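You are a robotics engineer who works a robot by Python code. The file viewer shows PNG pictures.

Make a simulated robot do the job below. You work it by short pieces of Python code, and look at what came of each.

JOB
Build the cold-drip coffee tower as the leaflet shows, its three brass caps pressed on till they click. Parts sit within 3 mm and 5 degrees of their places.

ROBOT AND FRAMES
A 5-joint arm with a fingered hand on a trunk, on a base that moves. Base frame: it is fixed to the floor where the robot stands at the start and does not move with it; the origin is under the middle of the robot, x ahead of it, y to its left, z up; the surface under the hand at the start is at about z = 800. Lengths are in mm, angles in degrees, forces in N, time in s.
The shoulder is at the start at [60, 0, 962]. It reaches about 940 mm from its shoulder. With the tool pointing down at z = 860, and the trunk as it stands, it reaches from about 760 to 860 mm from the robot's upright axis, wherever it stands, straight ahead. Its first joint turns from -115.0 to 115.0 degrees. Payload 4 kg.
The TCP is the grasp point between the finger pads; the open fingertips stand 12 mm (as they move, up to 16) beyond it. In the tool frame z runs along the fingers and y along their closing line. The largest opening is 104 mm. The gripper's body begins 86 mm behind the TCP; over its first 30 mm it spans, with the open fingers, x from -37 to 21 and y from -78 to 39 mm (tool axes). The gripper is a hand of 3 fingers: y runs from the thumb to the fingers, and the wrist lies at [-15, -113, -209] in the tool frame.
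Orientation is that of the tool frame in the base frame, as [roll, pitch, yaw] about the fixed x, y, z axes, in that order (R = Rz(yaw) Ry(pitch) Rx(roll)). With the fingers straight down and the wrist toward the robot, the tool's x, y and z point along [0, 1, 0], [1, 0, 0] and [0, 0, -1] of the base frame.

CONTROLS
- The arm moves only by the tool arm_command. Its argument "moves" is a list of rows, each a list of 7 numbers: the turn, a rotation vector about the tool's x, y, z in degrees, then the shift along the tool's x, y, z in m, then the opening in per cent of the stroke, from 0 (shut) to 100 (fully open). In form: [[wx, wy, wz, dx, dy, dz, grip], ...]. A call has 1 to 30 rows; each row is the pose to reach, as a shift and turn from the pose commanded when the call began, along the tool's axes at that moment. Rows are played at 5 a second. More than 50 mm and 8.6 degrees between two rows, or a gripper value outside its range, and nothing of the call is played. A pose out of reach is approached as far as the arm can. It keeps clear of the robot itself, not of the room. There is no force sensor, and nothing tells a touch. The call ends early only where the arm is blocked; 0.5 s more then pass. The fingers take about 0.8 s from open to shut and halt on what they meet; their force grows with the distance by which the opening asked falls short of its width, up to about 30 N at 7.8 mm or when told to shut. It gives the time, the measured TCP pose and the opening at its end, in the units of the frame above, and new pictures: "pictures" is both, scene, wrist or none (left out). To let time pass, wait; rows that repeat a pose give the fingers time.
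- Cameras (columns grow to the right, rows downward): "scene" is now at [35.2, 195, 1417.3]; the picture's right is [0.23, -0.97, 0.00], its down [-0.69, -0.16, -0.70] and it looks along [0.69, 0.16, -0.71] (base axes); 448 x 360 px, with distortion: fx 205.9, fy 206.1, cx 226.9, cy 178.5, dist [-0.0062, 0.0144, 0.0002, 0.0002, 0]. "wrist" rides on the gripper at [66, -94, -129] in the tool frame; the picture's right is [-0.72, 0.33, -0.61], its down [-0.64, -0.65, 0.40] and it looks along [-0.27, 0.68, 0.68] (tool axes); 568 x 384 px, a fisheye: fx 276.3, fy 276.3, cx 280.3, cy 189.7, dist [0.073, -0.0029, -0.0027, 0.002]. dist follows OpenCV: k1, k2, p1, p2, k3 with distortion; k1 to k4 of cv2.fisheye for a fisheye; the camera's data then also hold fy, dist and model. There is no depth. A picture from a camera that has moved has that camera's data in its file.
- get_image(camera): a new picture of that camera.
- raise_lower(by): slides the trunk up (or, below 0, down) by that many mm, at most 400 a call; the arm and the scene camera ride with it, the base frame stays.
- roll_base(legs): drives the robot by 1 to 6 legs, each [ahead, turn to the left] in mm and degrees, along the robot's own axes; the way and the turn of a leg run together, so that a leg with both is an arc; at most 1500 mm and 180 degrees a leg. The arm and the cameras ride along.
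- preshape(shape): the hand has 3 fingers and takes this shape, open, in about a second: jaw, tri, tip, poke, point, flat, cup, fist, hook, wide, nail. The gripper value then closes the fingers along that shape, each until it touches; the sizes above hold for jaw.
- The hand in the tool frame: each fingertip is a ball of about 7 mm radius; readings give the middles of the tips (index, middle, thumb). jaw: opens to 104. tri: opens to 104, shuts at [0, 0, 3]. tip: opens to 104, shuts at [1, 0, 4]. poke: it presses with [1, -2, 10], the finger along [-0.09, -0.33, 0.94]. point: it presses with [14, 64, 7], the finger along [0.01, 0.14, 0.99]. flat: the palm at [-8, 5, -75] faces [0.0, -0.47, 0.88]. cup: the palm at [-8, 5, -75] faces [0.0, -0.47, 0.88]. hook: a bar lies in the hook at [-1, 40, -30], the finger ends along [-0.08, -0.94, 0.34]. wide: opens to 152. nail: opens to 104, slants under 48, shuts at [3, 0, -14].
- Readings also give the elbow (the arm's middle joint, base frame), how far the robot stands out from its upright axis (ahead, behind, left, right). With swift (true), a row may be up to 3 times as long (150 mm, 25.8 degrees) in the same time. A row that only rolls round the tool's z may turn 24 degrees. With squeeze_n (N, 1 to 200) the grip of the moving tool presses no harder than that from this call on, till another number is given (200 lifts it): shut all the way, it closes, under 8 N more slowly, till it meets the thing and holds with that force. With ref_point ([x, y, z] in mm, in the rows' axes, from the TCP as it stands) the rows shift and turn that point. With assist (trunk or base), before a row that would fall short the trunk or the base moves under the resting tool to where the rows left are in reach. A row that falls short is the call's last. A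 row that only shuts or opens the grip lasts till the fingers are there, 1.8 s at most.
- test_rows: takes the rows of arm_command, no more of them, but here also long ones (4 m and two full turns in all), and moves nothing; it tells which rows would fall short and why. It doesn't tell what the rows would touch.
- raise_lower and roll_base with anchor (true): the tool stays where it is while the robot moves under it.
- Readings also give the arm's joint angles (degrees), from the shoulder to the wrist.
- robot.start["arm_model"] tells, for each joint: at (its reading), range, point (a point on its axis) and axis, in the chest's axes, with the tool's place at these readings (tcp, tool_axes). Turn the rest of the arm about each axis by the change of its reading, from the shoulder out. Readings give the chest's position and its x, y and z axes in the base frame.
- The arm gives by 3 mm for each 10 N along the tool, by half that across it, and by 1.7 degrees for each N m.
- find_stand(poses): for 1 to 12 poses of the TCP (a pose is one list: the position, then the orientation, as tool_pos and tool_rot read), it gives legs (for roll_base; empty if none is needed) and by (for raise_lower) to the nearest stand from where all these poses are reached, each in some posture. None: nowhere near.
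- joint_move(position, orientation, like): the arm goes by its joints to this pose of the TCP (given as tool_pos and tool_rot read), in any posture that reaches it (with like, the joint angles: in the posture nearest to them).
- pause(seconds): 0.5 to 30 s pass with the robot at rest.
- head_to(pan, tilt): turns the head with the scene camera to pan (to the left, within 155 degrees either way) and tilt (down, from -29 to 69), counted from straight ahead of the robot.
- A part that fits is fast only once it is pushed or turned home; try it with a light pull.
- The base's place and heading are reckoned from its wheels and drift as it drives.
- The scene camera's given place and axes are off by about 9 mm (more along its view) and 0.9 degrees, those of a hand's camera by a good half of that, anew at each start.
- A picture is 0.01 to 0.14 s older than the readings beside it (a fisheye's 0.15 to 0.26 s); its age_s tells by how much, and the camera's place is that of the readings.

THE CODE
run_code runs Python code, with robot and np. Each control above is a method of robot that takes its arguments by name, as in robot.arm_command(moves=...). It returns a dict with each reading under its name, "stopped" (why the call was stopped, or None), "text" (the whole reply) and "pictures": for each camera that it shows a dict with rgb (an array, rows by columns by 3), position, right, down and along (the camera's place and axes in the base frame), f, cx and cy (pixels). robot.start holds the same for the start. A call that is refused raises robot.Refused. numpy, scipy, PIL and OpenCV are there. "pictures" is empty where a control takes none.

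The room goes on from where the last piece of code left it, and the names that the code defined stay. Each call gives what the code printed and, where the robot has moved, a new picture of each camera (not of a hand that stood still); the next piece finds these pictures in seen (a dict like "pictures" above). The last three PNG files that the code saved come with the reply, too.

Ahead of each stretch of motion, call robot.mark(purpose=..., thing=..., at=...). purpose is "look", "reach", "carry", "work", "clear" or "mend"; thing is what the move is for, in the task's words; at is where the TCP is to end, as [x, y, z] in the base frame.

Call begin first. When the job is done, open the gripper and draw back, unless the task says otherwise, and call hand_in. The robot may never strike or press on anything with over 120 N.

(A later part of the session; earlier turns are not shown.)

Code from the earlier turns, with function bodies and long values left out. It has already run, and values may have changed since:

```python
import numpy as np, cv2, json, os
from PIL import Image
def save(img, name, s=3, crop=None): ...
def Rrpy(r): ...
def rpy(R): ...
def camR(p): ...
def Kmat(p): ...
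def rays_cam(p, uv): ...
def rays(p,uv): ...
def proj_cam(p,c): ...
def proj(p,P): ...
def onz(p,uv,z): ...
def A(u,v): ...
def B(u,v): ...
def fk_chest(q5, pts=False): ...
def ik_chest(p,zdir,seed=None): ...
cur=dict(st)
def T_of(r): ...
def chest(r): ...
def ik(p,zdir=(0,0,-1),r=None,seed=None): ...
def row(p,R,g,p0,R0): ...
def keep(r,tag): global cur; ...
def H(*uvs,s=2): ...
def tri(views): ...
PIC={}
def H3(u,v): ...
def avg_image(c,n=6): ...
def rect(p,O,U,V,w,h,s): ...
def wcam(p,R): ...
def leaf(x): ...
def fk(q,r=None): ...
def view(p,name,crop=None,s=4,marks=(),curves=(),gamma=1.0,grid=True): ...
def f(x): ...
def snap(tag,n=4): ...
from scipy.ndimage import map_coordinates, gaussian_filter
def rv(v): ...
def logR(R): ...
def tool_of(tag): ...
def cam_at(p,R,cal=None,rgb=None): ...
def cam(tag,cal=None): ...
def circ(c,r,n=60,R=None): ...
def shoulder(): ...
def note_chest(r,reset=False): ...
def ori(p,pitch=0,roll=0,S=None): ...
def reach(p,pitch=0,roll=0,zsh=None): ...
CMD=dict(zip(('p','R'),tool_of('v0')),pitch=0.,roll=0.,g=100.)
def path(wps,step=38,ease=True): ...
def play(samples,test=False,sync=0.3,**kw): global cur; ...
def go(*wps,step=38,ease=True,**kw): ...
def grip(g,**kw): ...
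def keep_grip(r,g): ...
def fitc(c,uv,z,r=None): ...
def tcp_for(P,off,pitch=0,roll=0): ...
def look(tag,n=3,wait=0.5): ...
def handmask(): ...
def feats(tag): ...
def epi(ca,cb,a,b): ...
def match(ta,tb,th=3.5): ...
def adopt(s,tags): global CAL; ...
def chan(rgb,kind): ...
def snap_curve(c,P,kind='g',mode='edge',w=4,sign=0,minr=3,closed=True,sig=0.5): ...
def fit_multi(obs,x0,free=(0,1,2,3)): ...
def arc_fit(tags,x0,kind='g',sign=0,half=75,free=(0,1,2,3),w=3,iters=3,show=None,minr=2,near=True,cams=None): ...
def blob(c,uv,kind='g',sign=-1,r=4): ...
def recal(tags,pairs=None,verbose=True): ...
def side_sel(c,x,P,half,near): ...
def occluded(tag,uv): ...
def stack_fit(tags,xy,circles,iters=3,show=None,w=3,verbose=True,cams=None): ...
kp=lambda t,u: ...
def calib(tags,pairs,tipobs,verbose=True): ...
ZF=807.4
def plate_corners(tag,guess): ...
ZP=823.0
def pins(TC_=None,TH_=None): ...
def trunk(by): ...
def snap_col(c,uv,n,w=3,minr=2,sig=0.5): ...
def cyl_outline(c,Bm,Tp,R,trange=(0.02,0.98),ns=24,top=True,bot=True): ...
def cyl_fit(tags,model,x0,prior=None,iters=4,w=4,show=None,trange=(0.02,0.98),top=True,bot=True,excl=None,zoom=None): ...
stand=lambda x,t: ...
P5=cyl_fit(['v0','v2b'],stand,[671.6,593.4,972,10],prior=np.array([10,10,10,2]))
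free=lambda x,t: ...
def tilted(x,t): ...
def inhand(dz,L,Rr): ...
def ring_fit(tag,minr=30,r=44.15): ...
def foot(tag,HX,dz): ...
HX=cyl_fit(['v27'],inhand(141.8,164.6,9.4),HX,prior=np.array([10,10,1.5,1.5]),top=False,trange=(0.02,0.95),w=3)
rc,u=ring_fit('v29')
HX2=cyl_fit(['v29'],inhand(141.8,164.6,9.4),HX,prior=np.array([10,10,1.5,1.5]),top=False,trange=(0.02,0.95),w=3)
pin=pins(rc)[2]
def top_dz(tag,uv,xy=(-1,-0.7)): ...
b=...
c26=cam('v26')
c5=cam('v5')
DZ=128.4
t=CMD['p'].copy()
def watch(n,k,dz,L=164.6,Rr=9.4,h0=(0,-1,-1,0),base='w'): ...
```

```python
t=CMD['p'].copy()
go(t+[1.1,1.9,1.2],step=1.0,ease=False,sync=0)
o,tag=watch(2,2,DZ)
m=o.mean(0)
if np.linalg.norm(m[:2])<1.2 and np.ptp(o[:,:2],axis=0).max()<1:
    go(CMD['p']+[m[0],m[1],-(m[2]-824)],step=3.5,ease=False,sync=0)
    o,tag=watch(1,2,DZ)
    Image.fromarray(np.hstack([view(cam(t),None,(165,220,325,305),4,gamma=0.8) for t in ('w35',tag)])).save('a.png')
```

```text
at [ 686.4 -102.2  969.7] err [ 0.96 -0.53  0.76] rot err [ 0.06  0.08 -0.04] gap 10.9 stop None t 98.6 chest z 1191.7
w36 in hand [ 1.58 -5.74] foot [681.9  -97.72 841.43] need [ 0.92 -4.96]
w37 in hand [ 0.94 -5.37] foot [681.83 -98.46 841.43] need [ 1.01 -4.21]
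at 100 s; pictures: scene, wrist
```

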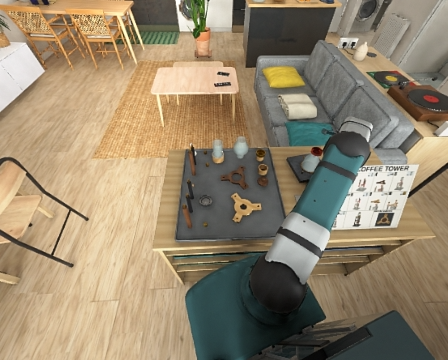

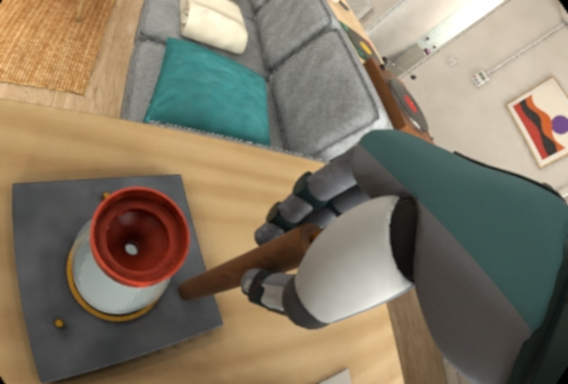

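```python
Image.fromarray(np.vstack([view(cam(t),None,(165,215,330,305),6,gamma=0.7) for t in ('w35','w37')])).save('a.png')
print(cur['fingertips'],cur['finger_gap'])
o,tag=watch(3,2,DZ)
print(cur['fingertips'],cur['finger_gap'])
```

```text
[[6.3, 12.8, 4.2], [-11.4, 11.2, 4.1], [0.6, -15.5, 2.8]] 11.8
w38 in hand [-1.23 -2.76] foot [ 682.66 -101.75  841.43] need [ 0.18 -0.93]
w39 in hand [1.51 0.32] foot [ 686.76 -101.35  841.43] need [-3.92 -1.33]
w40 in hand [ 3.03 -2.26] foot [685.57 -98.59 841.43] need [-2.74 -4.09]
[[6.9, 11.2, 3.8], [-11.4, 11.2, 4.1], [0.7, -16.2, 3.2]] 12.2
at 101 s; pictures: scene, wrist, a.png
```

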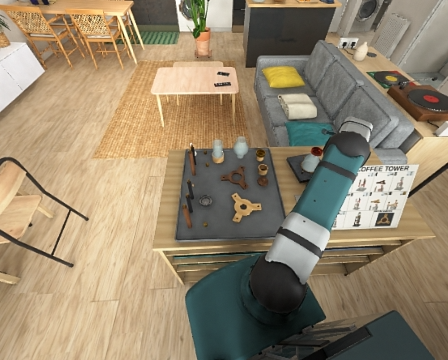

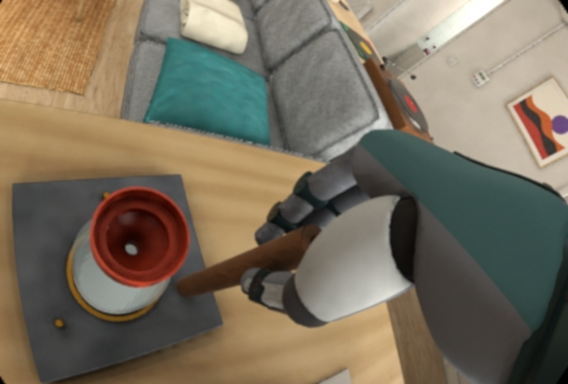

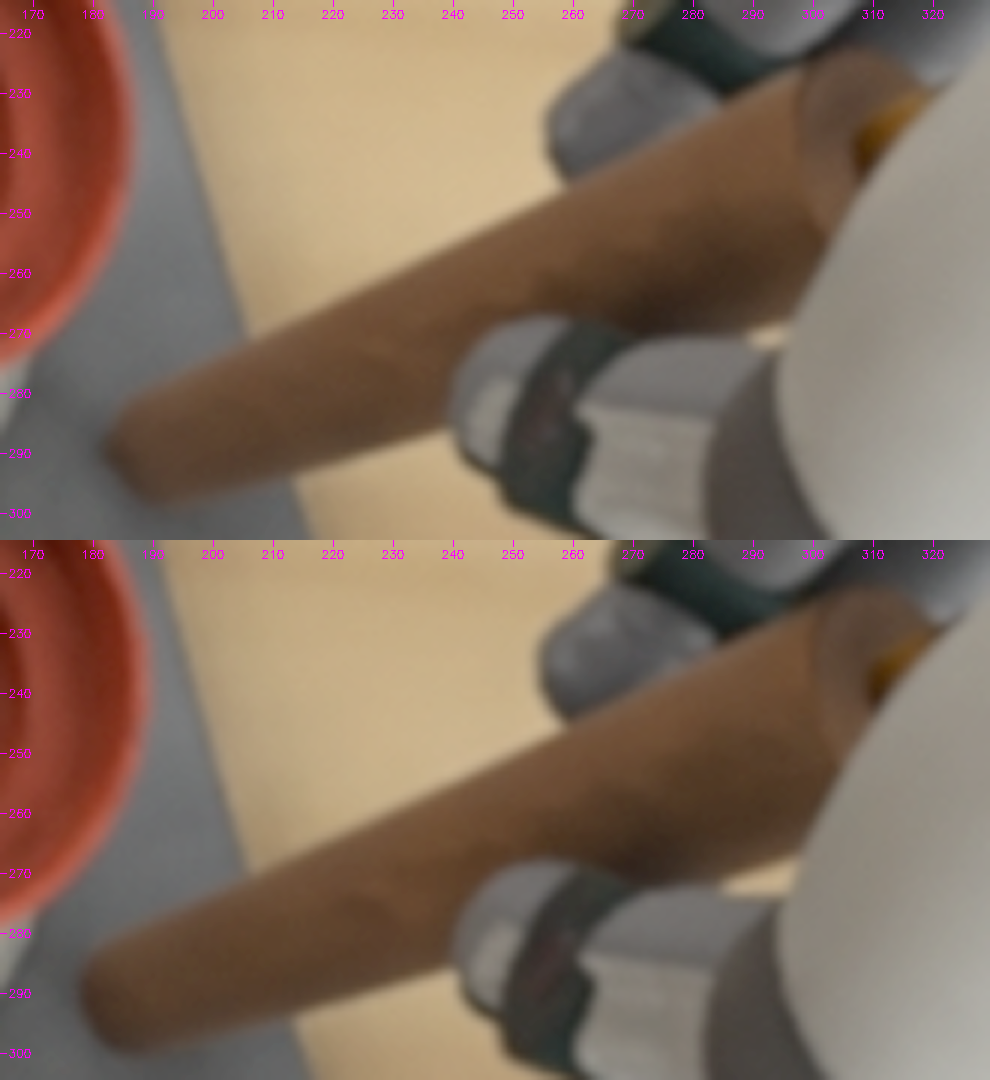

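```python
grip(11,squeeze_n=200)
o,tag=watch(4,2,DZ)
print(cur['fingertips'],cur['finger_gap'])
```

```text
gap 12.2 tips [[6.9, 11.2, 3.8], [-11.4, 11.2, 4.1], [0.7, -16.2, 3.2]] pos [686.4, -102.2, 969.7] [-179.9, 0.0, 53.9] None
w41 in hand [ 4.07 -3.77] foot [684.96 -96.86 841.43] need [-2.15 -5.82]
w42 in hand [ 3.96 -3.8 ] foot [685.11 -97.15 841.51] need [-2.06 -5.72]
w43 in hand [ 1.87 -0.9 ] foot [ 685.88 -100.47  841.46] need [-3.13 -2.3 ]
w44 in hand [ 2.57 -1.9 ] foot [685.5  -99.32 841.46] need [-2.76 -3.49]
[[6.9, 11.2, 3.8], [-11.4, 11.2, 4.1], [0.7, -16.2, 3.2]] 12.2
at 103 s; pictures: scene, wrist
```

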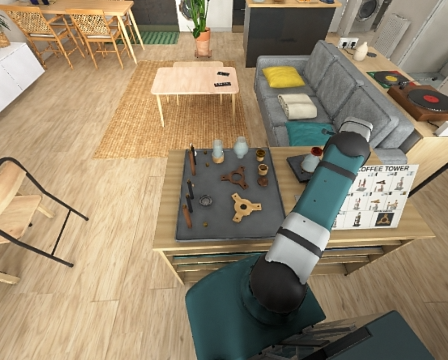

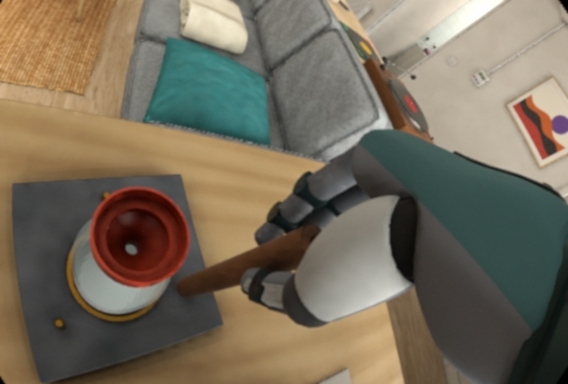

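```python
t=CMD['p']+[-2.2,-3.8,0]
go(t,step=1.6,ease=False,sync=0)
o,tag=watch(2,2,DZ); m=o.mean(0)
go(CMD['p']+[0.4*m[0],0.4*m[1],-7],step=3.5,ease=False,sync=0)
o,tag=watch(2,2,DZ)
Image.fromarray(np.vstack([view(cam(t),None,(165,215,330,305),6,gamma=0.7) for t in ('w44',tag)])).save('a.png')
```

```text
at [ 682.7 -105.8  971.1] err [-0.54 -0.33  2.16] rot err [-0.14 -0.02  0.1 ] gap 12.2 stop None t 104.4 chest z 1191.7
w45 in hand [ 2.25 -1.31] foot [ 682.82 -102.98  841.92] need [-0.11  0.67]
w46 in hand [ 3.13 -2.34] foot [ 682.51 -101.62  841.92] need [ 0.16 -0.66]
at [ 683.4 -104.9  964. ] err [0.15 0.57 2.06] rot err [-0.2 -0.1  0.1] gap 12.7 stop None t 106.4 chest z 1191.7
w47 in hand [ 1.34 -0.83] foot [ 682.74 -103.9   836.31] need [-0.1   1.49]
w48 in hand [ 3.09 -3.42] foot [ 681.71 -100.92  836.36] need [ 0.94 -1.44]
at 107 s; pictures: scene, wrist, a.png
```

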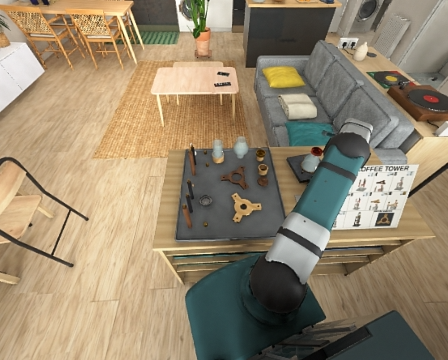

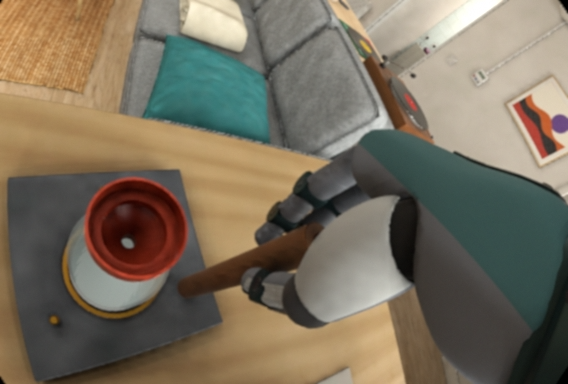

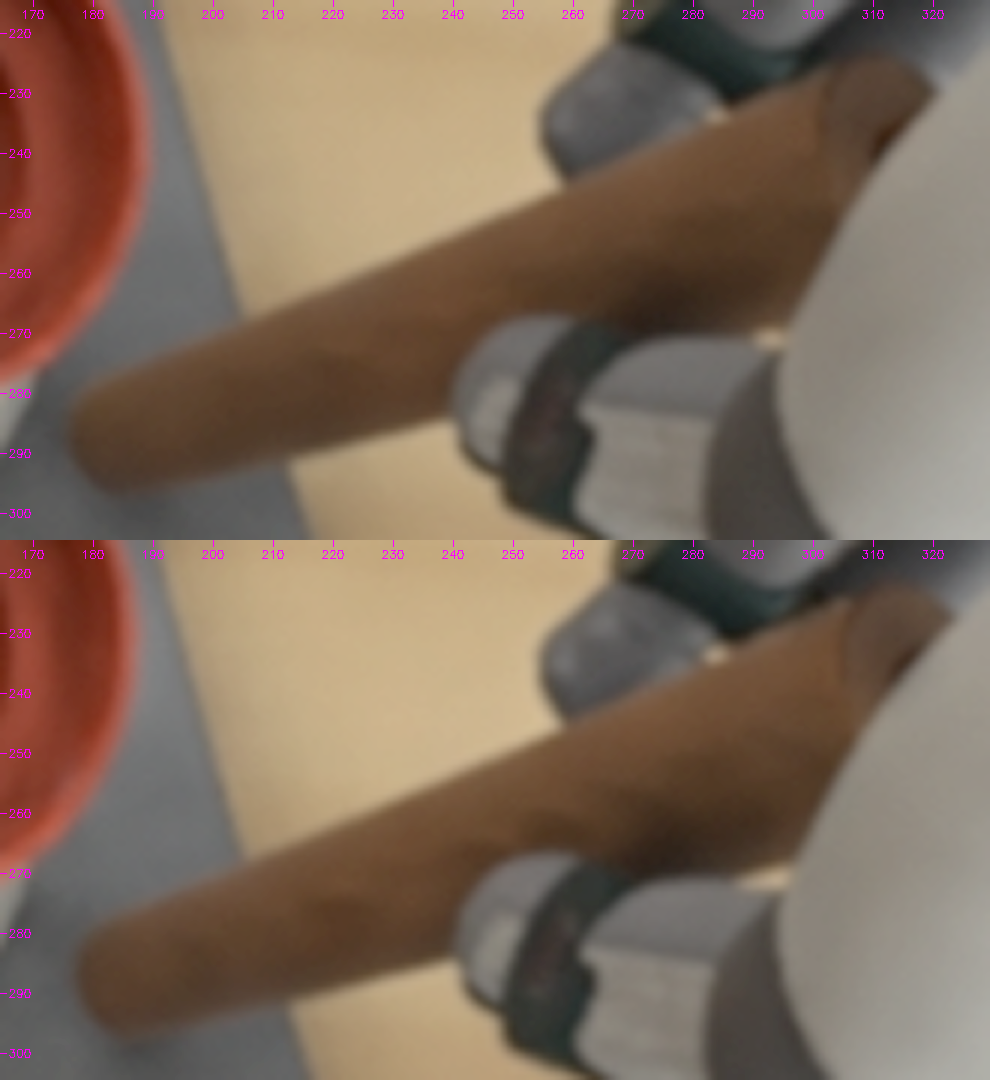

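```python
import io,contextlib
def quiet(f,*a,**k):
    with contextlib.redirect_stdout(io.StringIO()): return f(*a,**k)
def top_height(tag,L,Rr,xy=(-0.5,-0.3),rng=(-55,-10)):
    "height of the post's top face in the tool frame, from its near and far edges"
    ct=cam_at(np.zeros(3),np.eye(3),rgb=PIC[tag]['wrist']['rgb']); I=np.log(gaussian_filter(ct['rgb'].astype(float),(0.6,0.6,0))+8)
    best=[]
    for z in np.arange(rng[0],rng[1],0.25):
        P=circ((xy[0],xy[1],z),Rr,72); uv=proj(ct,P); m=proj(ct,(xy[0],xy[1],z))[0]; n=(uv-m)/np.linalg.norm(uv-m,axis=1,keepdims=True)
        sel=(n[:,0]<-0.75)&(n[:,1]<0.3)|((n[:,1]<-0.55)&(n[:,0]>0.0))
        sel&=np.array([cv2.pointPolygonTest(np.array([(290,290),(298,258),(323,224),(350,203),(568,140),(568,384),(288,350)],np.float32),(float(u),float(v)),False)<0 for u,v in uv])
        if sel.sum()<5: continue
        f=lambda q:np.stack([map_coordinates(I[...,k],[q[:,1],q[:,0]],order=1) for k in range(3)],1)
        d=(f(uv+1.0*n)-f(uv-1.0*n))[sel]; near=(n[:,0]<-0.75)[sel]
        sc=np.linalg.norm(d[near].mean(0))+(np.linalg.norm(d[~near],axis=1).mean()*0.5 if (~near).any() else 0)
        best.append((sc,z))
    return max(best)[1]
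for t in ('v24','v28','v29','w35','w37','w44','w46','w47','w48'): print(t,top_height(t,164.6,10))
```

```text
v24 -22.75
v28 -50.0
v29 -50.0
w35 -50.0
w37 -49.75
w44 -49.75
w46 -49.75
w47 -49.75
w48 -49.5
at 107 s; pictures: none, as the robot has not moved
```

```python
def top_height(tag,Rr=10,xy=(-0.5,-0.3),rng=(-46,-12),show=False):
    ct=cam_at(np.zeros(3),np.eye(3),rgb=PIC[tag]['wrist']['rgb']); I=gaussian_filter(ct['rgb'].astype(float),(0.5,0.5,0))
    d=ct['position'][:2]-np.array(xy); a0=np.arctan2(d[1],d[0]); th=a0+np.radians(np.linspace(5,55,12)); zs=np.arange(rng[0],rng[1],0.25)
    prof=[]
    for z in zs:
        q=proj(ct,np.c_[xy[0]+Rr*np.cos(th),xy[1]+Rr*np.sin(th),np.full(len(th),z)])
        v=np.stack([map_coordinates(I[...,k],[q[:,1],q[:,0]],order=1) for k in range(3)],1).mean(0); prof.append(np.log(v[0]/v[2]))
    g=np.gradient(gaussian_filter(np.array(prof),2),zs); k=np.argmax(g)
    if show: print(np.round(prof[::6],2))
    return zs[k],g[k].round(3)
for t in ('v24','v28','v29','w35','w37','w44','w46','w47','w48'): print(t,top_height(t,show=t in('v24','w48')))
```

```text
[0.55 0.66 0.75 0.86 0.98 1.09 1.16 1.14 1.15 1.14 1.05 0.85 0.77 0.78 0.83 0.95 0.95 0.96 0.98 0.97 0.97 0.97 0.97]
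v24 (np.float64(-39.75), np.float64(0.08))
v28 (np.float64(-39.0), np.float64(0.091))
v29 (np.float64(-45.25), np.float64(0.098))
w35 (np.float64(-36.5), np.float64(0.099))
w37 (np.float64(-38.25), np.float64(0.119))
w44 (np.float64(-39.5), np.float64(0.078))
w46 (np.float64(-39.25), np.float64(0.089))
w47 (np.float64(-41.75), np.float64(0.064))
[0.6  0.68 0.73 0.83 0.92 0.95 0.93 0.92 0.89 0.88 0.88 0.9  0.92 0.92 0.91 0.91 0.91 0.9  0.9  0.9  0.91 0.92 0.93]
w48 (np.float64(-41.5), np.float64(0.082))
at 107 s; pictures: none, as the robot has not moved
```

```python
ZT=dict(z=-41.5,off=165.8)
def watch(n,k,L=164.6,Rr=9.4,h0=(0,-1,-1,0),target=None,Rv=10):
    out=[]
    for i in range(n):
        tag=f'w{len(PIC)}'; look(tag,n=2)
        zt,q=top_height(tag,Rv,rng=(ZT['z']-7,ZT['z']+4)); ZT['z']=zt; dz=zt+ZT['off']
        rc,u=quiet(ring_fit,tag); h=quiet(cyl_fit,[tag],inhand(dz,L,Rr),np.array(h0,float),prior=np.array([10,10,1.5,1.5]),top=False,trange=(0.02,0.85),w=6)
        b=foot(tag,h,dz); pin=pins(rc)[k] if target is None else target(tag); print(tag,'top',zt,q,'in hand',h[:2],'foot',b,'need',pin-b[:2]); out.append(np.r_[pin-b[:2],b[2]])
    return np.array(out),tag
t=CMD['p']+[0,1.3,0]
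go(t,t+[0,0,-8],step=3,ease=False,sync=0)
o,tag=watch(1,2)
Image.fromarray(np.vstack([view(cam(t),None,(165,215,330,305),6,gamma=0.7) for t in ('w48',tag)])).save('a.png')
```

```text
at [ 682.8 -104.3  953.9] err [-0.45 -0.13 -0.04] rot err [-0.14 -0.02  0.13] gap 12.5 stop None t 108.7 chest z 1191.6
w49 top -46.0 0.153 in hand [ 0.88 -2.31] foot [ 681.12 -102.6   835.02] need [1.03 0.06]
at 109 s; pictures: scene, wrist, a.png
```

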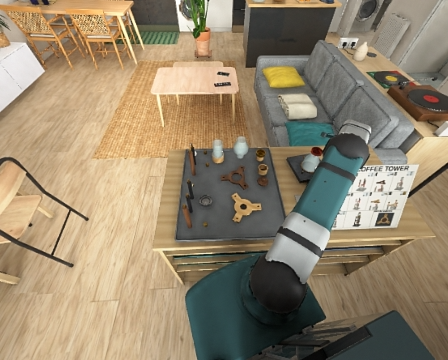

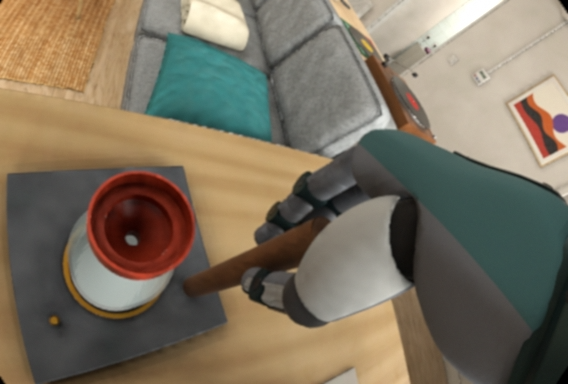

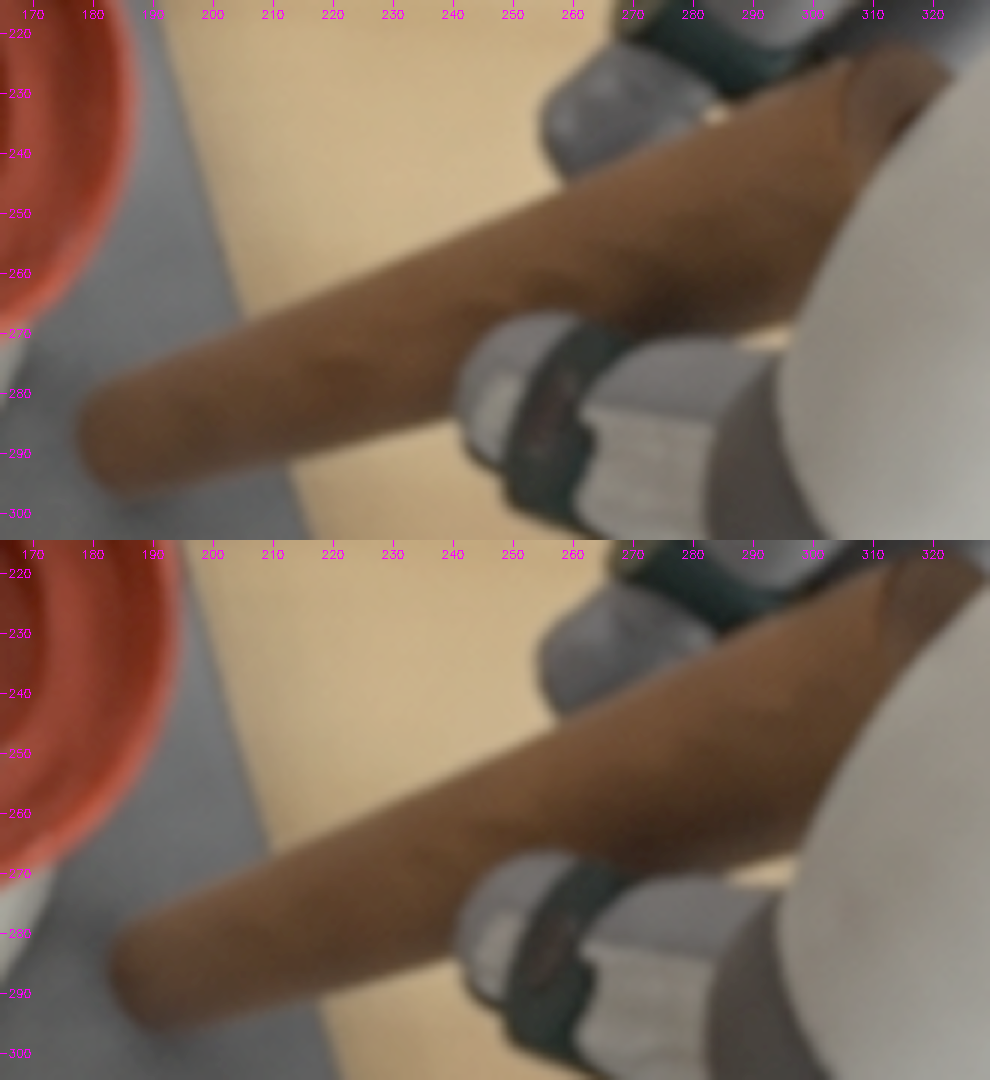

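```python
robot.mark(purpose='work',thing='first brown post',at=[683,-104,943])
go(CMD['p']+[0.5,0,-6],step=2,ease=False,sync=0)
o,tag=watch(1,2)
Image.fromarray(np.vstack([view(cam(t),None,(165,205,345,305),6,gamma=0.7) for t in ('w49',tag)])).save('a.png')
```

```text
at [ 684.1 -103.8  949.2] err [0.35 0.37 1.26] rot err [-0.14 -0.02  0.11] gap 12.4 stop None t 110.3 chest z 1191.7
w50 top -46.5 0.147 in hand [ 2.22 -2.41] foot [ 683.11 -102.02  830.25] need [-0.05 -0.83]
at 111 s; pictures: scene, wrist, a.png
```

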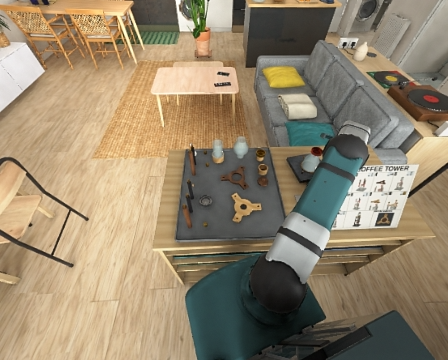

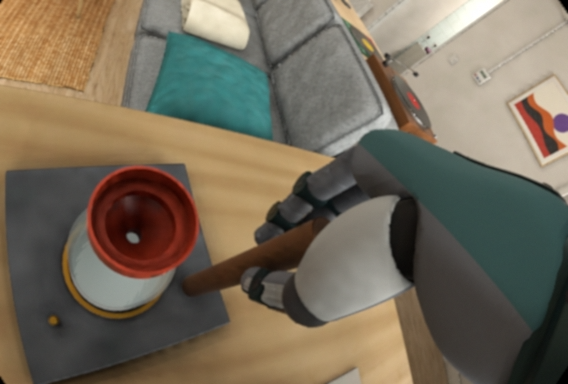

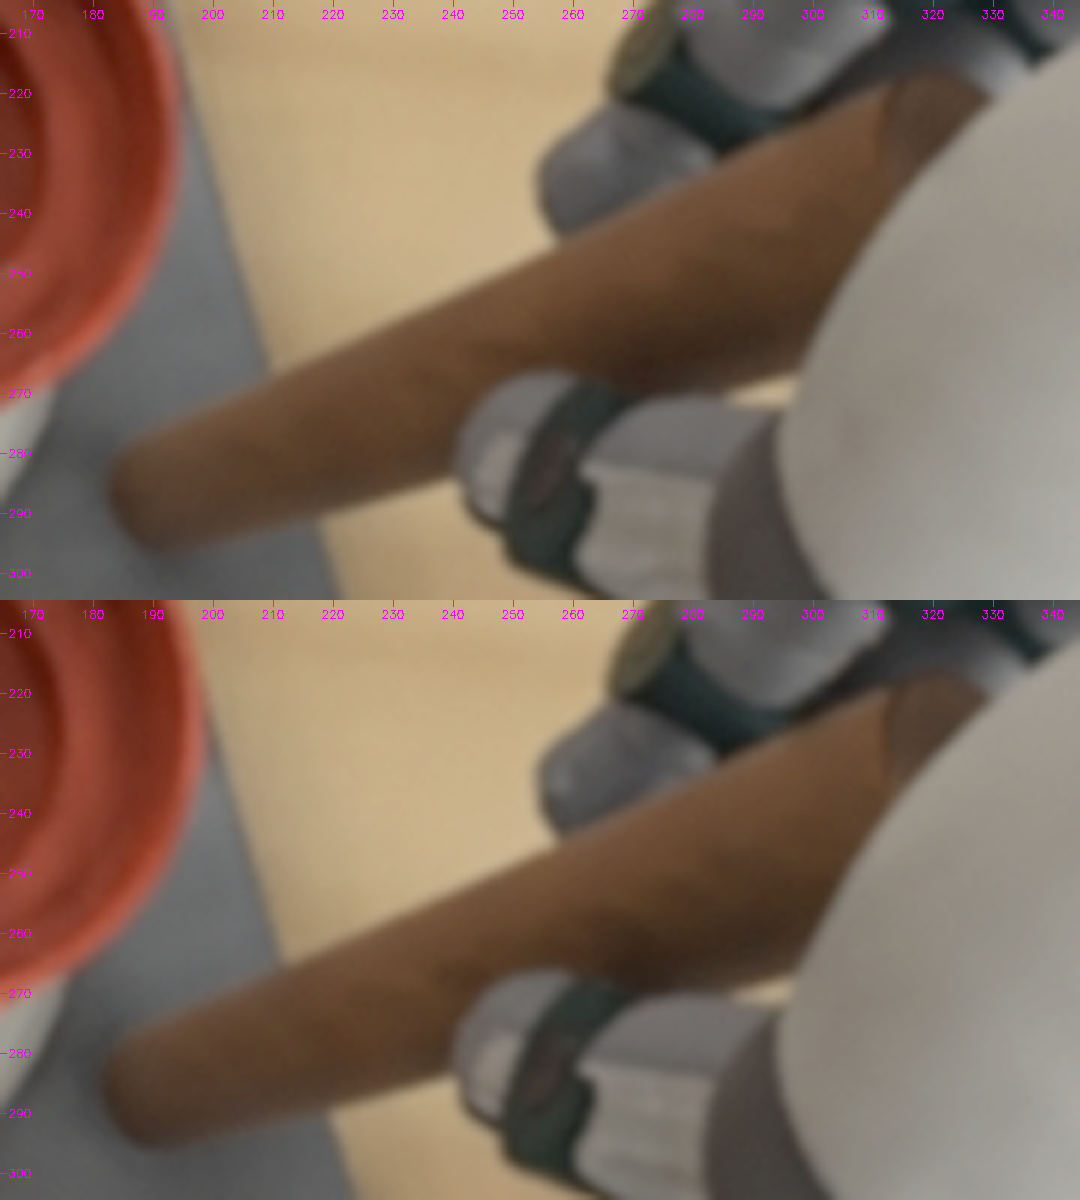

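```python
go(CMD['p']+[0.5,2.5,-7.5],step=2.5,ease=False,sync=0)
o,tag=watch(1,2)
p=CMD['p'].copy()
robot.mark(purpose='clear',thing='first brown post',at=(p+[0,0,95]).tolist())
grip(45)
go(p+[0,0,105],step=30,sync=0.1)
c=look('v30',n=3); rc,u=ring_fit('v30'); pin=pins(rc)[2]
onplate=lambda x,t:(np.r_[x[:2],824],np.r_[x[2:4],x[4]],9.4)
x=cyl_fit(['v30'],onplate,np.r_[pin,pin,989],prior=np.array([5,5,5,5,3]),show='a.png'); print(pin)
```

```text
at [ 682.3 -101.4  943.1] err [-1.95  0.27  2.66] rot err [-0.12 -0.16 -0.07] gap 12.5 stop None t 111.8 chest z 1191.7
w51 top -46.5 0.152 in hand [-1.02 -0.56] foot [ 682.76 -102.17  824.52] need [-0.02 -0.34]
gap 45.2 tips [[5.5, 30.6, 5.3], [-11.2, 31.4, 4.5], [-0.8, -33.0, 3.2]] pos [684.1, -102.4, 941.5] [179.9, 0.0, 53.8] None
at [ 686.1 -102.1 1046.7] err [ 1.85 -0.43  1.26] rot err [-0.12 -0.16 -0.07] gap 45.3 stop None t 115.3 chest z 1191.7
ring [703.99 -36.16] 0.13 41
fit [ 682.54 -102.37  683.05 -104.49  983.72] rms 0.49 [24, 24, 20, 6, 6]
[ 682.77 -102.87]
at 116 s; pictures: scene, wrist, a.png
```

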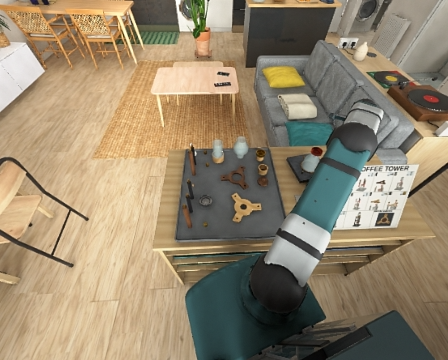

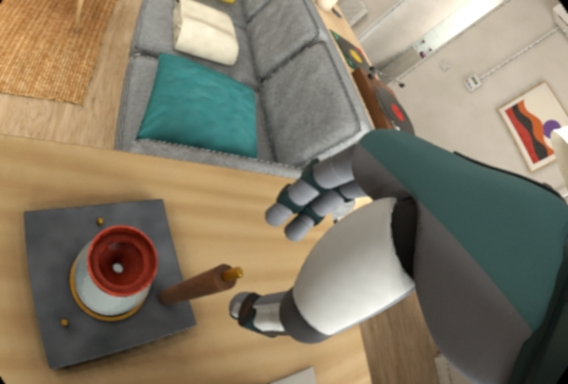

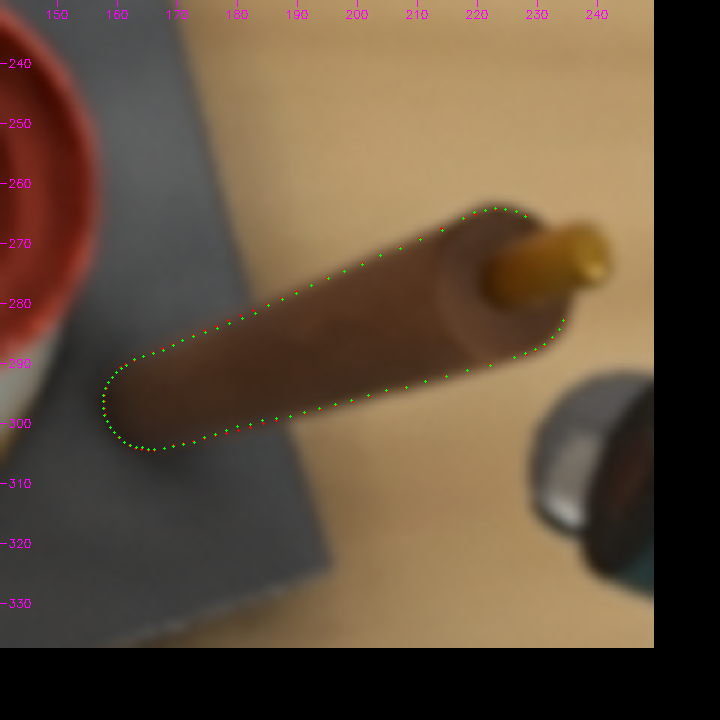

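```python
def find_post(tag,xy,ztop,Rr,show='a.png',w=5):
    return cyl_fit([tag],lambda x,t:(np.r_[x[:2],ZF],np.r_[x[:2],x[2]],Rr),np.r_[xy,ztop],prior=np.array([10,10,1.5]),show=show,w=w)
robot.mark(purpose='reach',thing='second brown post',at=[671,596,940])
t=tcp_for((671.0,593.3,937),(-1,-1,3.5))
go((690,0,1070),(680,450,1070),dict(p=t+[0,0,82],g=48),step=44,sync=0.15)
c=look('v31',n=3)
P5=find_post('v31',P5[:2],972,9.4)
t=tcp_for((P5[0],P5[1],937),(-1,-1,3.5))
if np.linalg.norm(P5[:2]-[671,593.3])<4:
    go(t,step=26,sync=0.15)
    c=look('v32',n=3); p,R=tool_of('v32'); P5=find_post('v32',P5[:2],972,9.4,'b.png'); print('post in tool',R.T@(np.r_[P5[:2],937]-p))
```

```text
at [ 670.4  593.7 1020.9] err [-1.16 -0.9  -1.6 ] rot err [-0.15  0.37  0.13] gap 47.3 stop None t 120.0 chest z 1191.7
fit [669.04 593.84 972.51] rms 0.52 [24, 21, 20, 6, 6]
at [670.4 595.8 940.8] err [0.81 0.66 0.3 ] rot err [-0.09 -0.04 -0.08] gap 47.3 stop None t 122.1 chest z 1191.7
fit [670.35 593.22 972.  ] rms 0.46 [22, 15, 20, 0, 0]
post in tool [-1.13 -0.8   4.36]
at 123 s; pictures: scene, wrist, a.png, b.png
```

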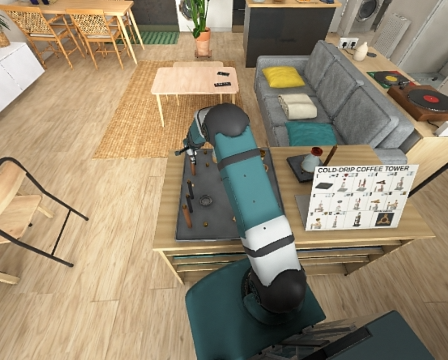

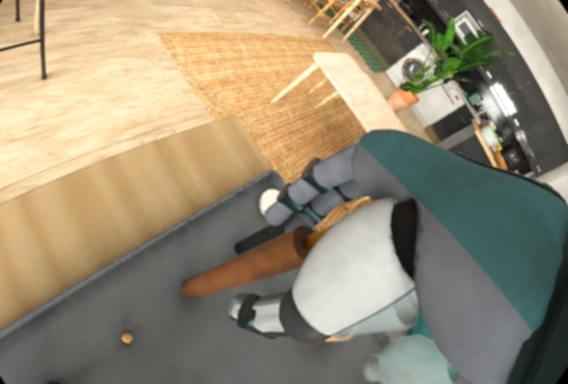

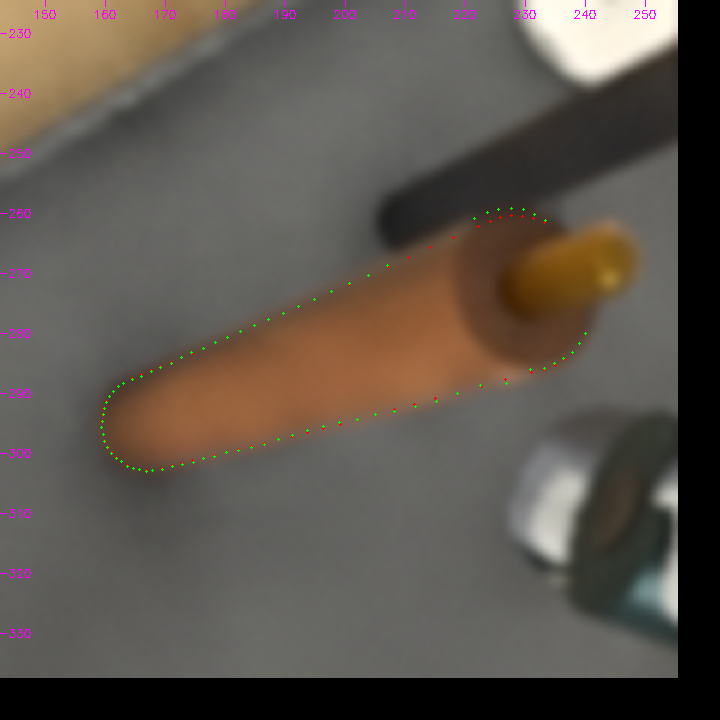

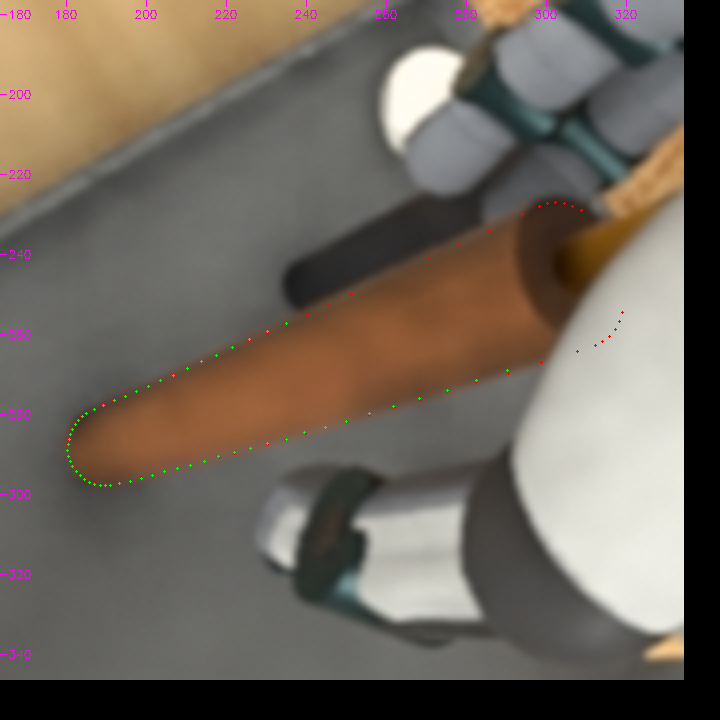

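```python
grip(11,squeeze_n=5)
c=look('v33',n=2); p,R=tool_of('v33'); print(cur['fingertips'],cur['finger_gap'])
zt,q=top_height('v33',rng=(-38,-24)); dz=p[2]-ZF; ZT.update(z=zt,off=dz-zt); print(zt,q,ZT)
h=cyl_fit(['v33'],inhand(dz,164.6,9.4),np.array([-1,-1,-1,-1.]),prior=np.array([10,10,1.5,1.5]),top=False,trange=(0.02,0.85),w=4,show='a.png')
assert 11<cur['finger_gap']<19 and np.abs(h+1).max()<4
robot.mark(purpose='carry',thing='second brown post',at=[772,-20,958])
go(CMD['p']+[0,0,45],step=16,sync=0.1)
def hang(n,L=164.6,Rr=9.4,Rv=10):
    H=[]
    for i in range(n):
        tag=f'w{len(PIC)}'; look(tag,n=2); zt,q=top_height(tag,Rv,rng=(ZT['z']-5,ZT['z']+5)); ZT['z']=zt
        h=quiet(cyl_fit,[tag],inhand(zt+ZT['off'],L,Rr),np.array([0,-1,-1,-1.]),prior=np.array([10,10,1.5,1.5]),top=False,trange=(0.02,0.85),w=6); print(tag,zt,h,cur['finger_gap']); H.append(h[:2])
    return np.array(H)
H=hang(3)
```

```text
gap 13.7 tips [[5.7, 10.9, 4.4], [-10.8, 15.0, 4.4], [-0.2, -14.9, 3.7]] pos [670.3, 595.8, 941.1] [179.9, 0.1, 111.8] None
[[6.2, 10.1, 3.8], [-12.0, 14.5, 3.7], [0.0, -14.1, 3.3]] 12.7
-34.75 0.04 {'z': np.float64(-34.75), 'off': np.float64(168.96236925594746)}
fit [-1.64 -1.43 -5.41 -2.81] rms 0.59 [13, 21, 20]
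Traceback (most recent call last):
  File "code72", line 6, in <module>
    assert 11<cur['finger_gap']<19 and np.abs(h+1).max()<4
           ^^^^^^^^^^^^^^^^^^^^^^^^^^^^^^^^^^^^^^^^^^^^^^^
AssertionError
at 124 s; pictures: scene, wrist, a.png
```

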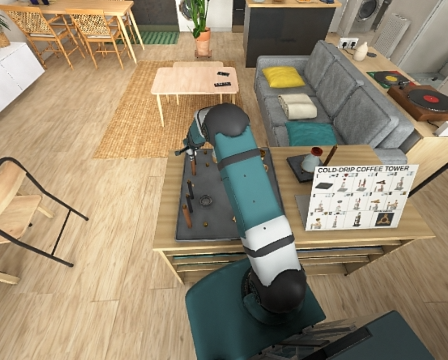

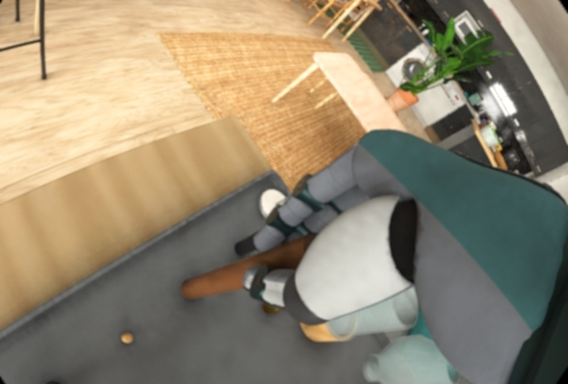

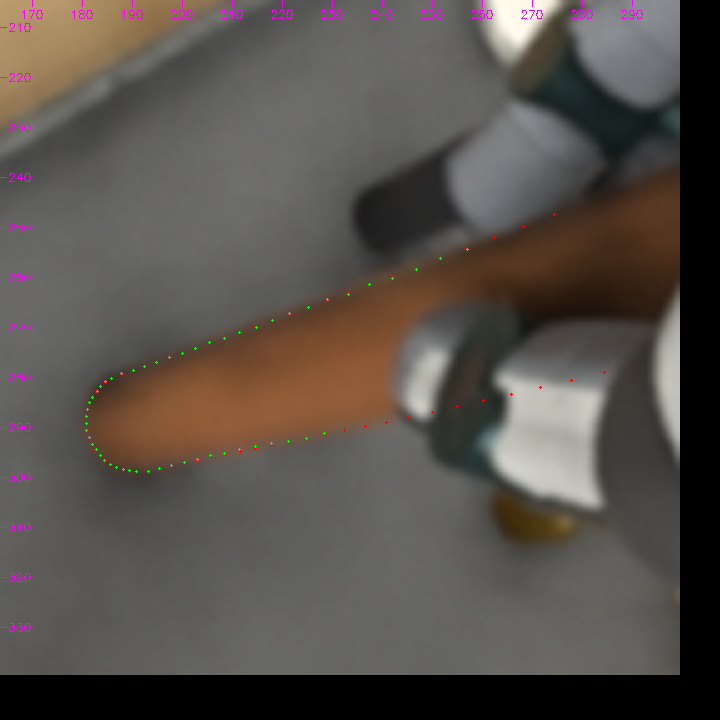

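```python
robot.mark(purpose='mend',thing='second brown post',at=[671.4,593.4,941])
grip(36,squeeze_n=200)
p,R=tool_of('v33')
go(CMD['p']+R@np.array([-2.8,0.3,0]),ease=False,sync=0)
c=look('v34',n=2); p,R=tool_of('v34'); P5=find_post('v34',P5[:2],972,9.4,None); print('post in tool',R.T@(np.r_[P5[:2],937]-p),cur['fingertips'])
grip(12,squeeze_n=7)
c=look('v35',n=2); p,R=tool_of('v35'); print(cur['fingertips'],cur['finger_gap'])
dz=p[2]-ZF
h=cyl_fit(['v35'],inhand(dz,164.6,9.4),np.array([1,-1,0,-1.]),prior=np.array([10,10,2.5,2.5]),top=False,trange=(0.02,0.85),w=4)
view(c,'a.png',(165,205,345,305),6,gamma=0.7)
```

```text
gap 37.6 tips [[6.0, 25.9, 4.3], [-11.6, 27.2, 4.0], [0.2, -25.9, 3.4]] pos [670.3, 595.8, 941.0] [180.0, 0.1, 111.8] None
at [672.1 593.3 941.2] err [1.06 0.54 0.65] rot err [-0.19 -0.07  0.06] gap 37.9 stop None t 126.5 chest z 1191.7
fit [669.86 593.1  972.  ] rms 0.66 [16, 21, 20, 0, 0]
post in tool [ 0.89 -1.84  4.27] [[6.0, 25.9, 4.3], [-11.6, 27.2, 4.0], [0.2, -25.9, 3.4]]
gap 15.9 tips [[7.1, 16.6, 3.8], [-10.8, 12.7, 2.9], [0.3, -13.8, 2.1]] pos [672.2, 593.3, 941.3] [179.9, 0.2, 111.7] None
[[5.3, 15.2, 4.4], [-11.2, 11.9, 3.6], [0.3, -13.8, 2.1]] 15.9
fit [ 1.1  -2.09  1.55  1.81] rms 0.33 [13, 17, 20]
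at 129 s; pictures: scene, wrist, a.png
```

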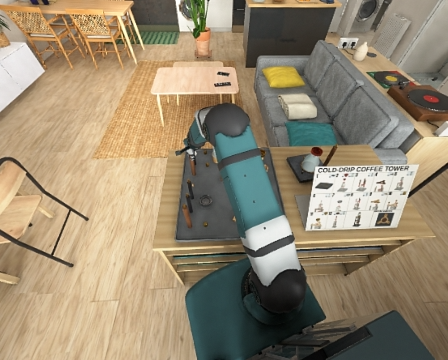

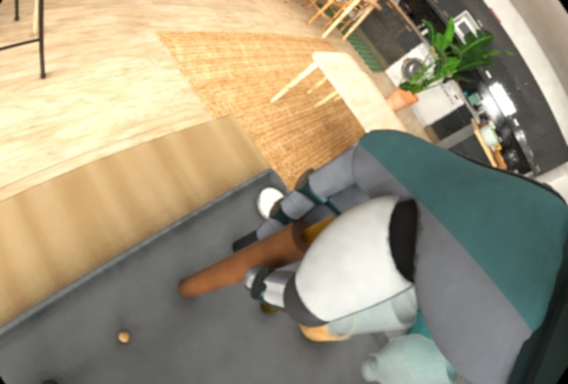

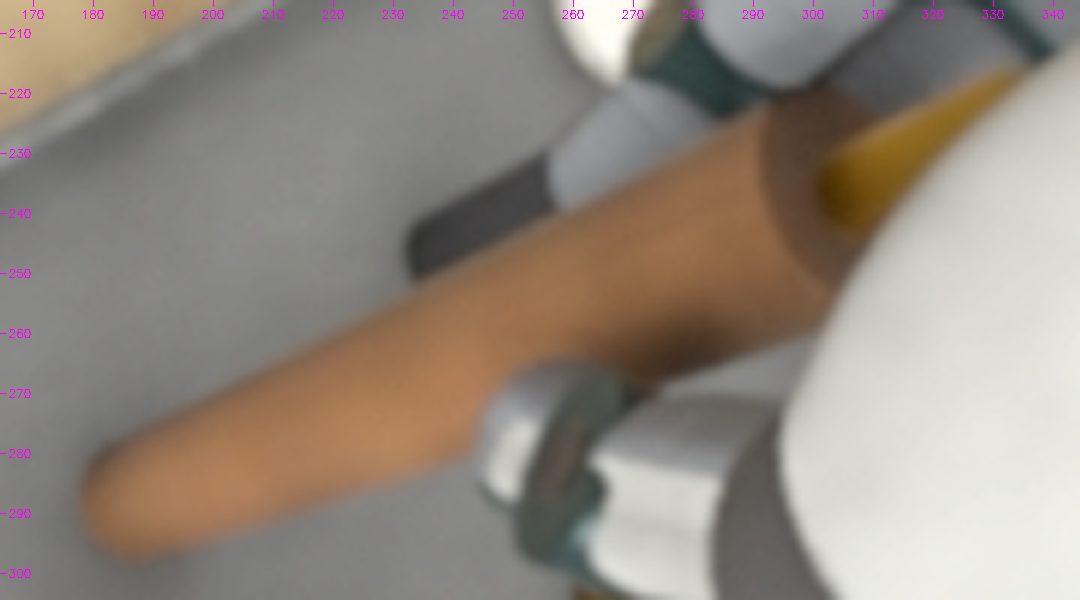

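```python
def top_height2(tag,xy,Rv=10,rng=None): return top_height(tag,Rv,xy=xy,rng=rng or (ZT['z']-6,ZT['z']+5))
TXY=(1.2,1.5)
zt,q=top_height2('v35',TXY,rng=(-38,-24)); ZT.update(z=zt,off=dz-zt); print(zt,q,ZT)
def measure(k=None,L=164.6,Rr=9.4,Rv=10,target=None):
    tag=f'w{len(PIC)}'; look(tag,n=2); zt,q=top_height2(tag,TXY,Rv); ZT['z']=zt; dz=zt+ZT['off']
    h=quiet(cyl_fit,[tag],inhand(dz,L,Rr),np.r_[0,-1,TXY],prior=np.array([10,10,1.5,1.5]),top=False,trange=(0.02,0.85),w=6); b=foot(tag,h,dz)
    if k is None and target is None: print(tag,'top',zt,'in hand',h,'gap',cur['finger_gap']); return np.r_[h[:2],dz],tag
    pin=pins(quiet(ring_fit,tag)[0])[k] if target is None else target(tag)
    print(tag,'top',zt,q,'in hand',h,'foot',b,'need',pin-b[:2]); return np.r_[h[:2],dz,pin-b[:2],b[2]],tag
robot.mark(purpose='carry',thing='second brown post',at=[772,-20,958])
go(CMD['p']+[0,0,45],step=16,sync=0.1)
H=[measure()[0] for i in range(3)]; print(cur['fingertips'])
```

```text
-33.75 0.08 {'z': np.float64(-33.75), 'off': np.float64(167.6375682308609)}
at [670.6 593.2 986.9] err [-0.44  0.44  1.35] rot err [-0.15 -0.17  0.07] gap 15.9 stop None t 130.1 chest z 1191.7
w58 top -34.25 in hand [ 1.16 -4.33  1.29  2.6 ] gap 15.9
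w59 top -34.25 in hand [ 1.16 -4.34  1.31  2.24] gap 14.4
w60 top -32.5 in hand [-0.14  1.47  1.16  1.42] gap 14.3
[[6.0, 14.9, 4.4], [-11.2, 11.9, 3.6], [0.0, -13.9, 2.5]]
at 132 s; pictures: scene, wrist
```

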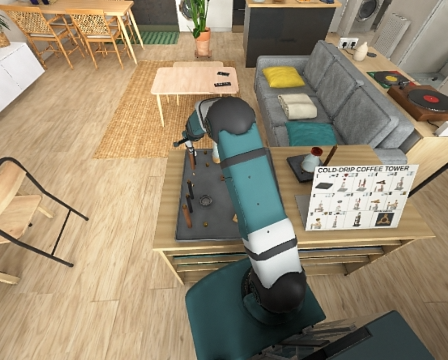

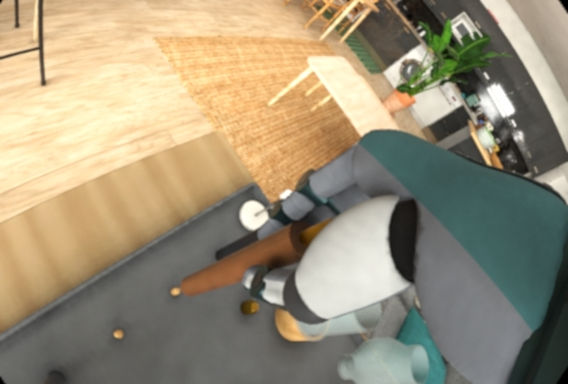

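```python
dz=ZT['z']+ZT['off']; pin=pins([703.9,-35.8])[0]
t=tcp_for(np.r_[pin,850],(0.7,-1.5,dz)); print(t,reach(t),reach(t+[0,0,50]))
go((680,500,1035),(700,200,1035),(765,40,1030),t+[0,0,20],t,step=34,sync=0.15)
H=np.array([measure(0)[0] for i in range(4)]); print(H.mean(0),H.std(0),cur['fingertips'],cur['finger_gap'])
view(cam(f'w{len(PIC)-1}'),'a.png',(100,205,345,345),5,gamma=0.7)
```

```text
[773.28 -22.15 985.14] 682.7943733451233 684.8130497404716
at [772.9 -23.8 986.1] err [-0.38 -1.65  0.96] rot err [ 0.13 -0.18 -0.1 ] gap 16.0 stop None t 136.5 chest z 1191.7
w61 top -32.25 0.078 in hand [0.58 0.46 0.85 1.9 ] foot [773.89 -22.28 850.79] need [-1.61  0.96]
w62 top -32.25 0.081 in hand [0.51 0.43 0.63 2.33] foot [773.88 -22.33 850.84] need [-1.59  1.  ]
w63 top -32.5 0.078 in hand [0.55 0.43 0.77 1.97] foot [773.89 -22.3  851.04] need [-1.64  0.99]
w64 top -32.25 0.084 in hand [0.65 0.43 0.7  2.06] foot [773.95 -22.2  850.79] need [-1.66  0.89]
[  0.57   0.44 135.33  -1.63   0.96 850.87] [0.05 0.02 0.11 0.03 0.04 0.1 ] [[6.0, 14.9, 4.4], [-11.3, 12.1, 2.7], [0.0, -13.9, 2.5]] 16.0
at 139 s; pictures: scene, wrist, a.png
```

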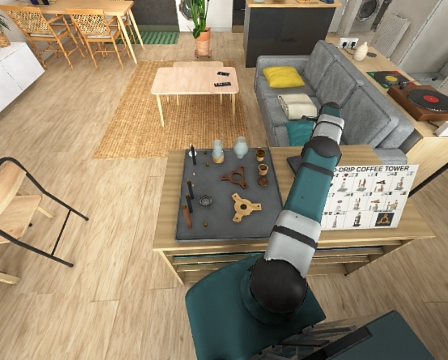

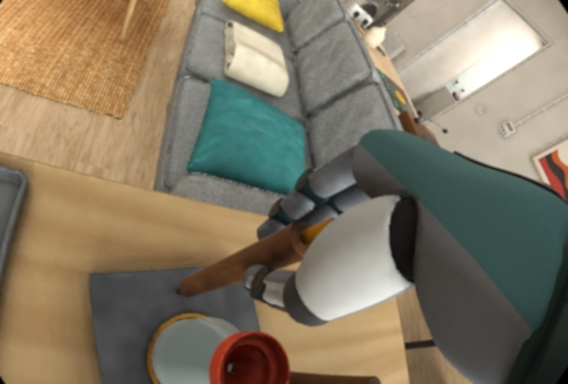

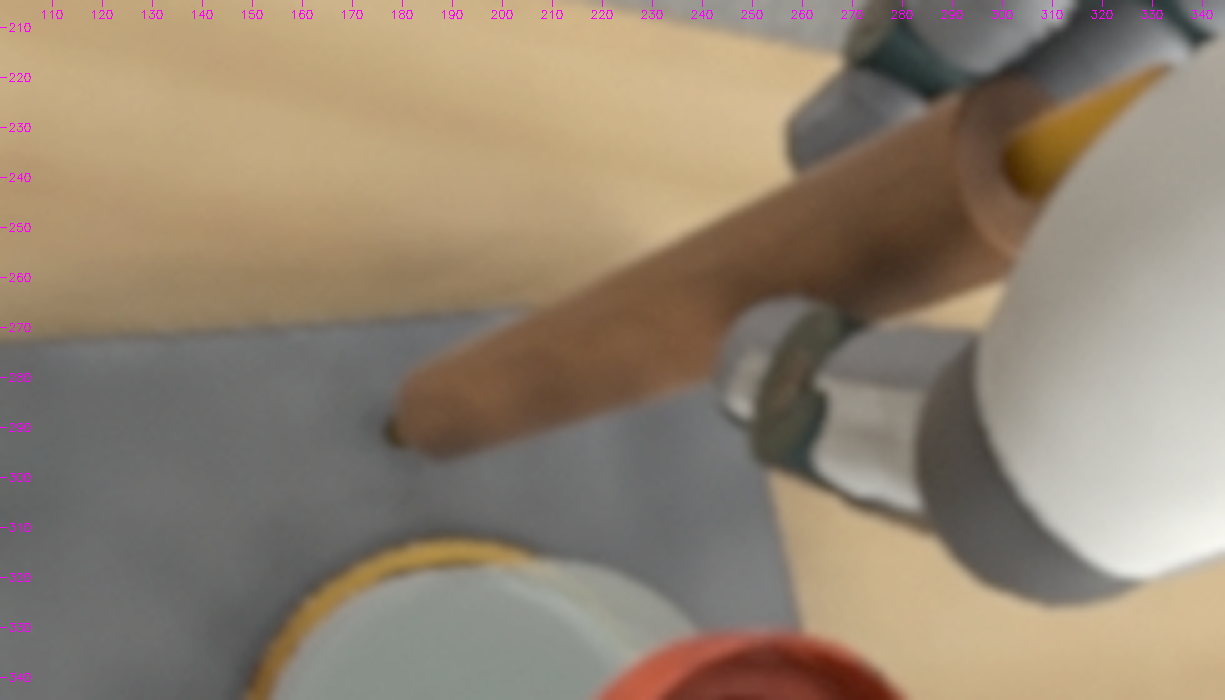

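```python
m=H.mean(0)
go(CMD['p']+[m[3],m[4],-(m[5]-843)],step=4,ease=False,sync=0)
m,tag=measure(0)
if np.linalg.norm(m[3:5])<1.2:
    robot.mark(purpose='work',thing='second brown post',at=(CMD['p']+[0,0,-19]).tolist())
    go(CMD['p']+[m[3],m[4],-3],CMD['p']+[m[3],m[4],-(m[5]-823.3)],step=3.3,ease=False,sync=0)
    m,tag=measure(0)
```

```text
at [770.6 -21.3 976.9] err [-1.    0.13 -0.51] rot err [-0.   -0.22 -0.08] gap 16.0 stop None t 139.6 chest z 1191.7
w65 top -32.5 0.081 in hand [0.68 0.34 0.6  2.32] foot [771.56 -20.33 841.86] need [0.68 0.06]
at [773.1 -20.2 958.5] err [ 0.83  1.18 -0.36] rot err [ 0.13 -0.18 -0.11] gap 16.0 stop None t 141.5 chest z 1191.7
w66 top -32.25 0.094 in hand [0.1  0.36 0.66 2.39] foot [773.42 -20.65 823.37] need [-0.93  0.57]
at 142 s; pictures: scene, wrist
```

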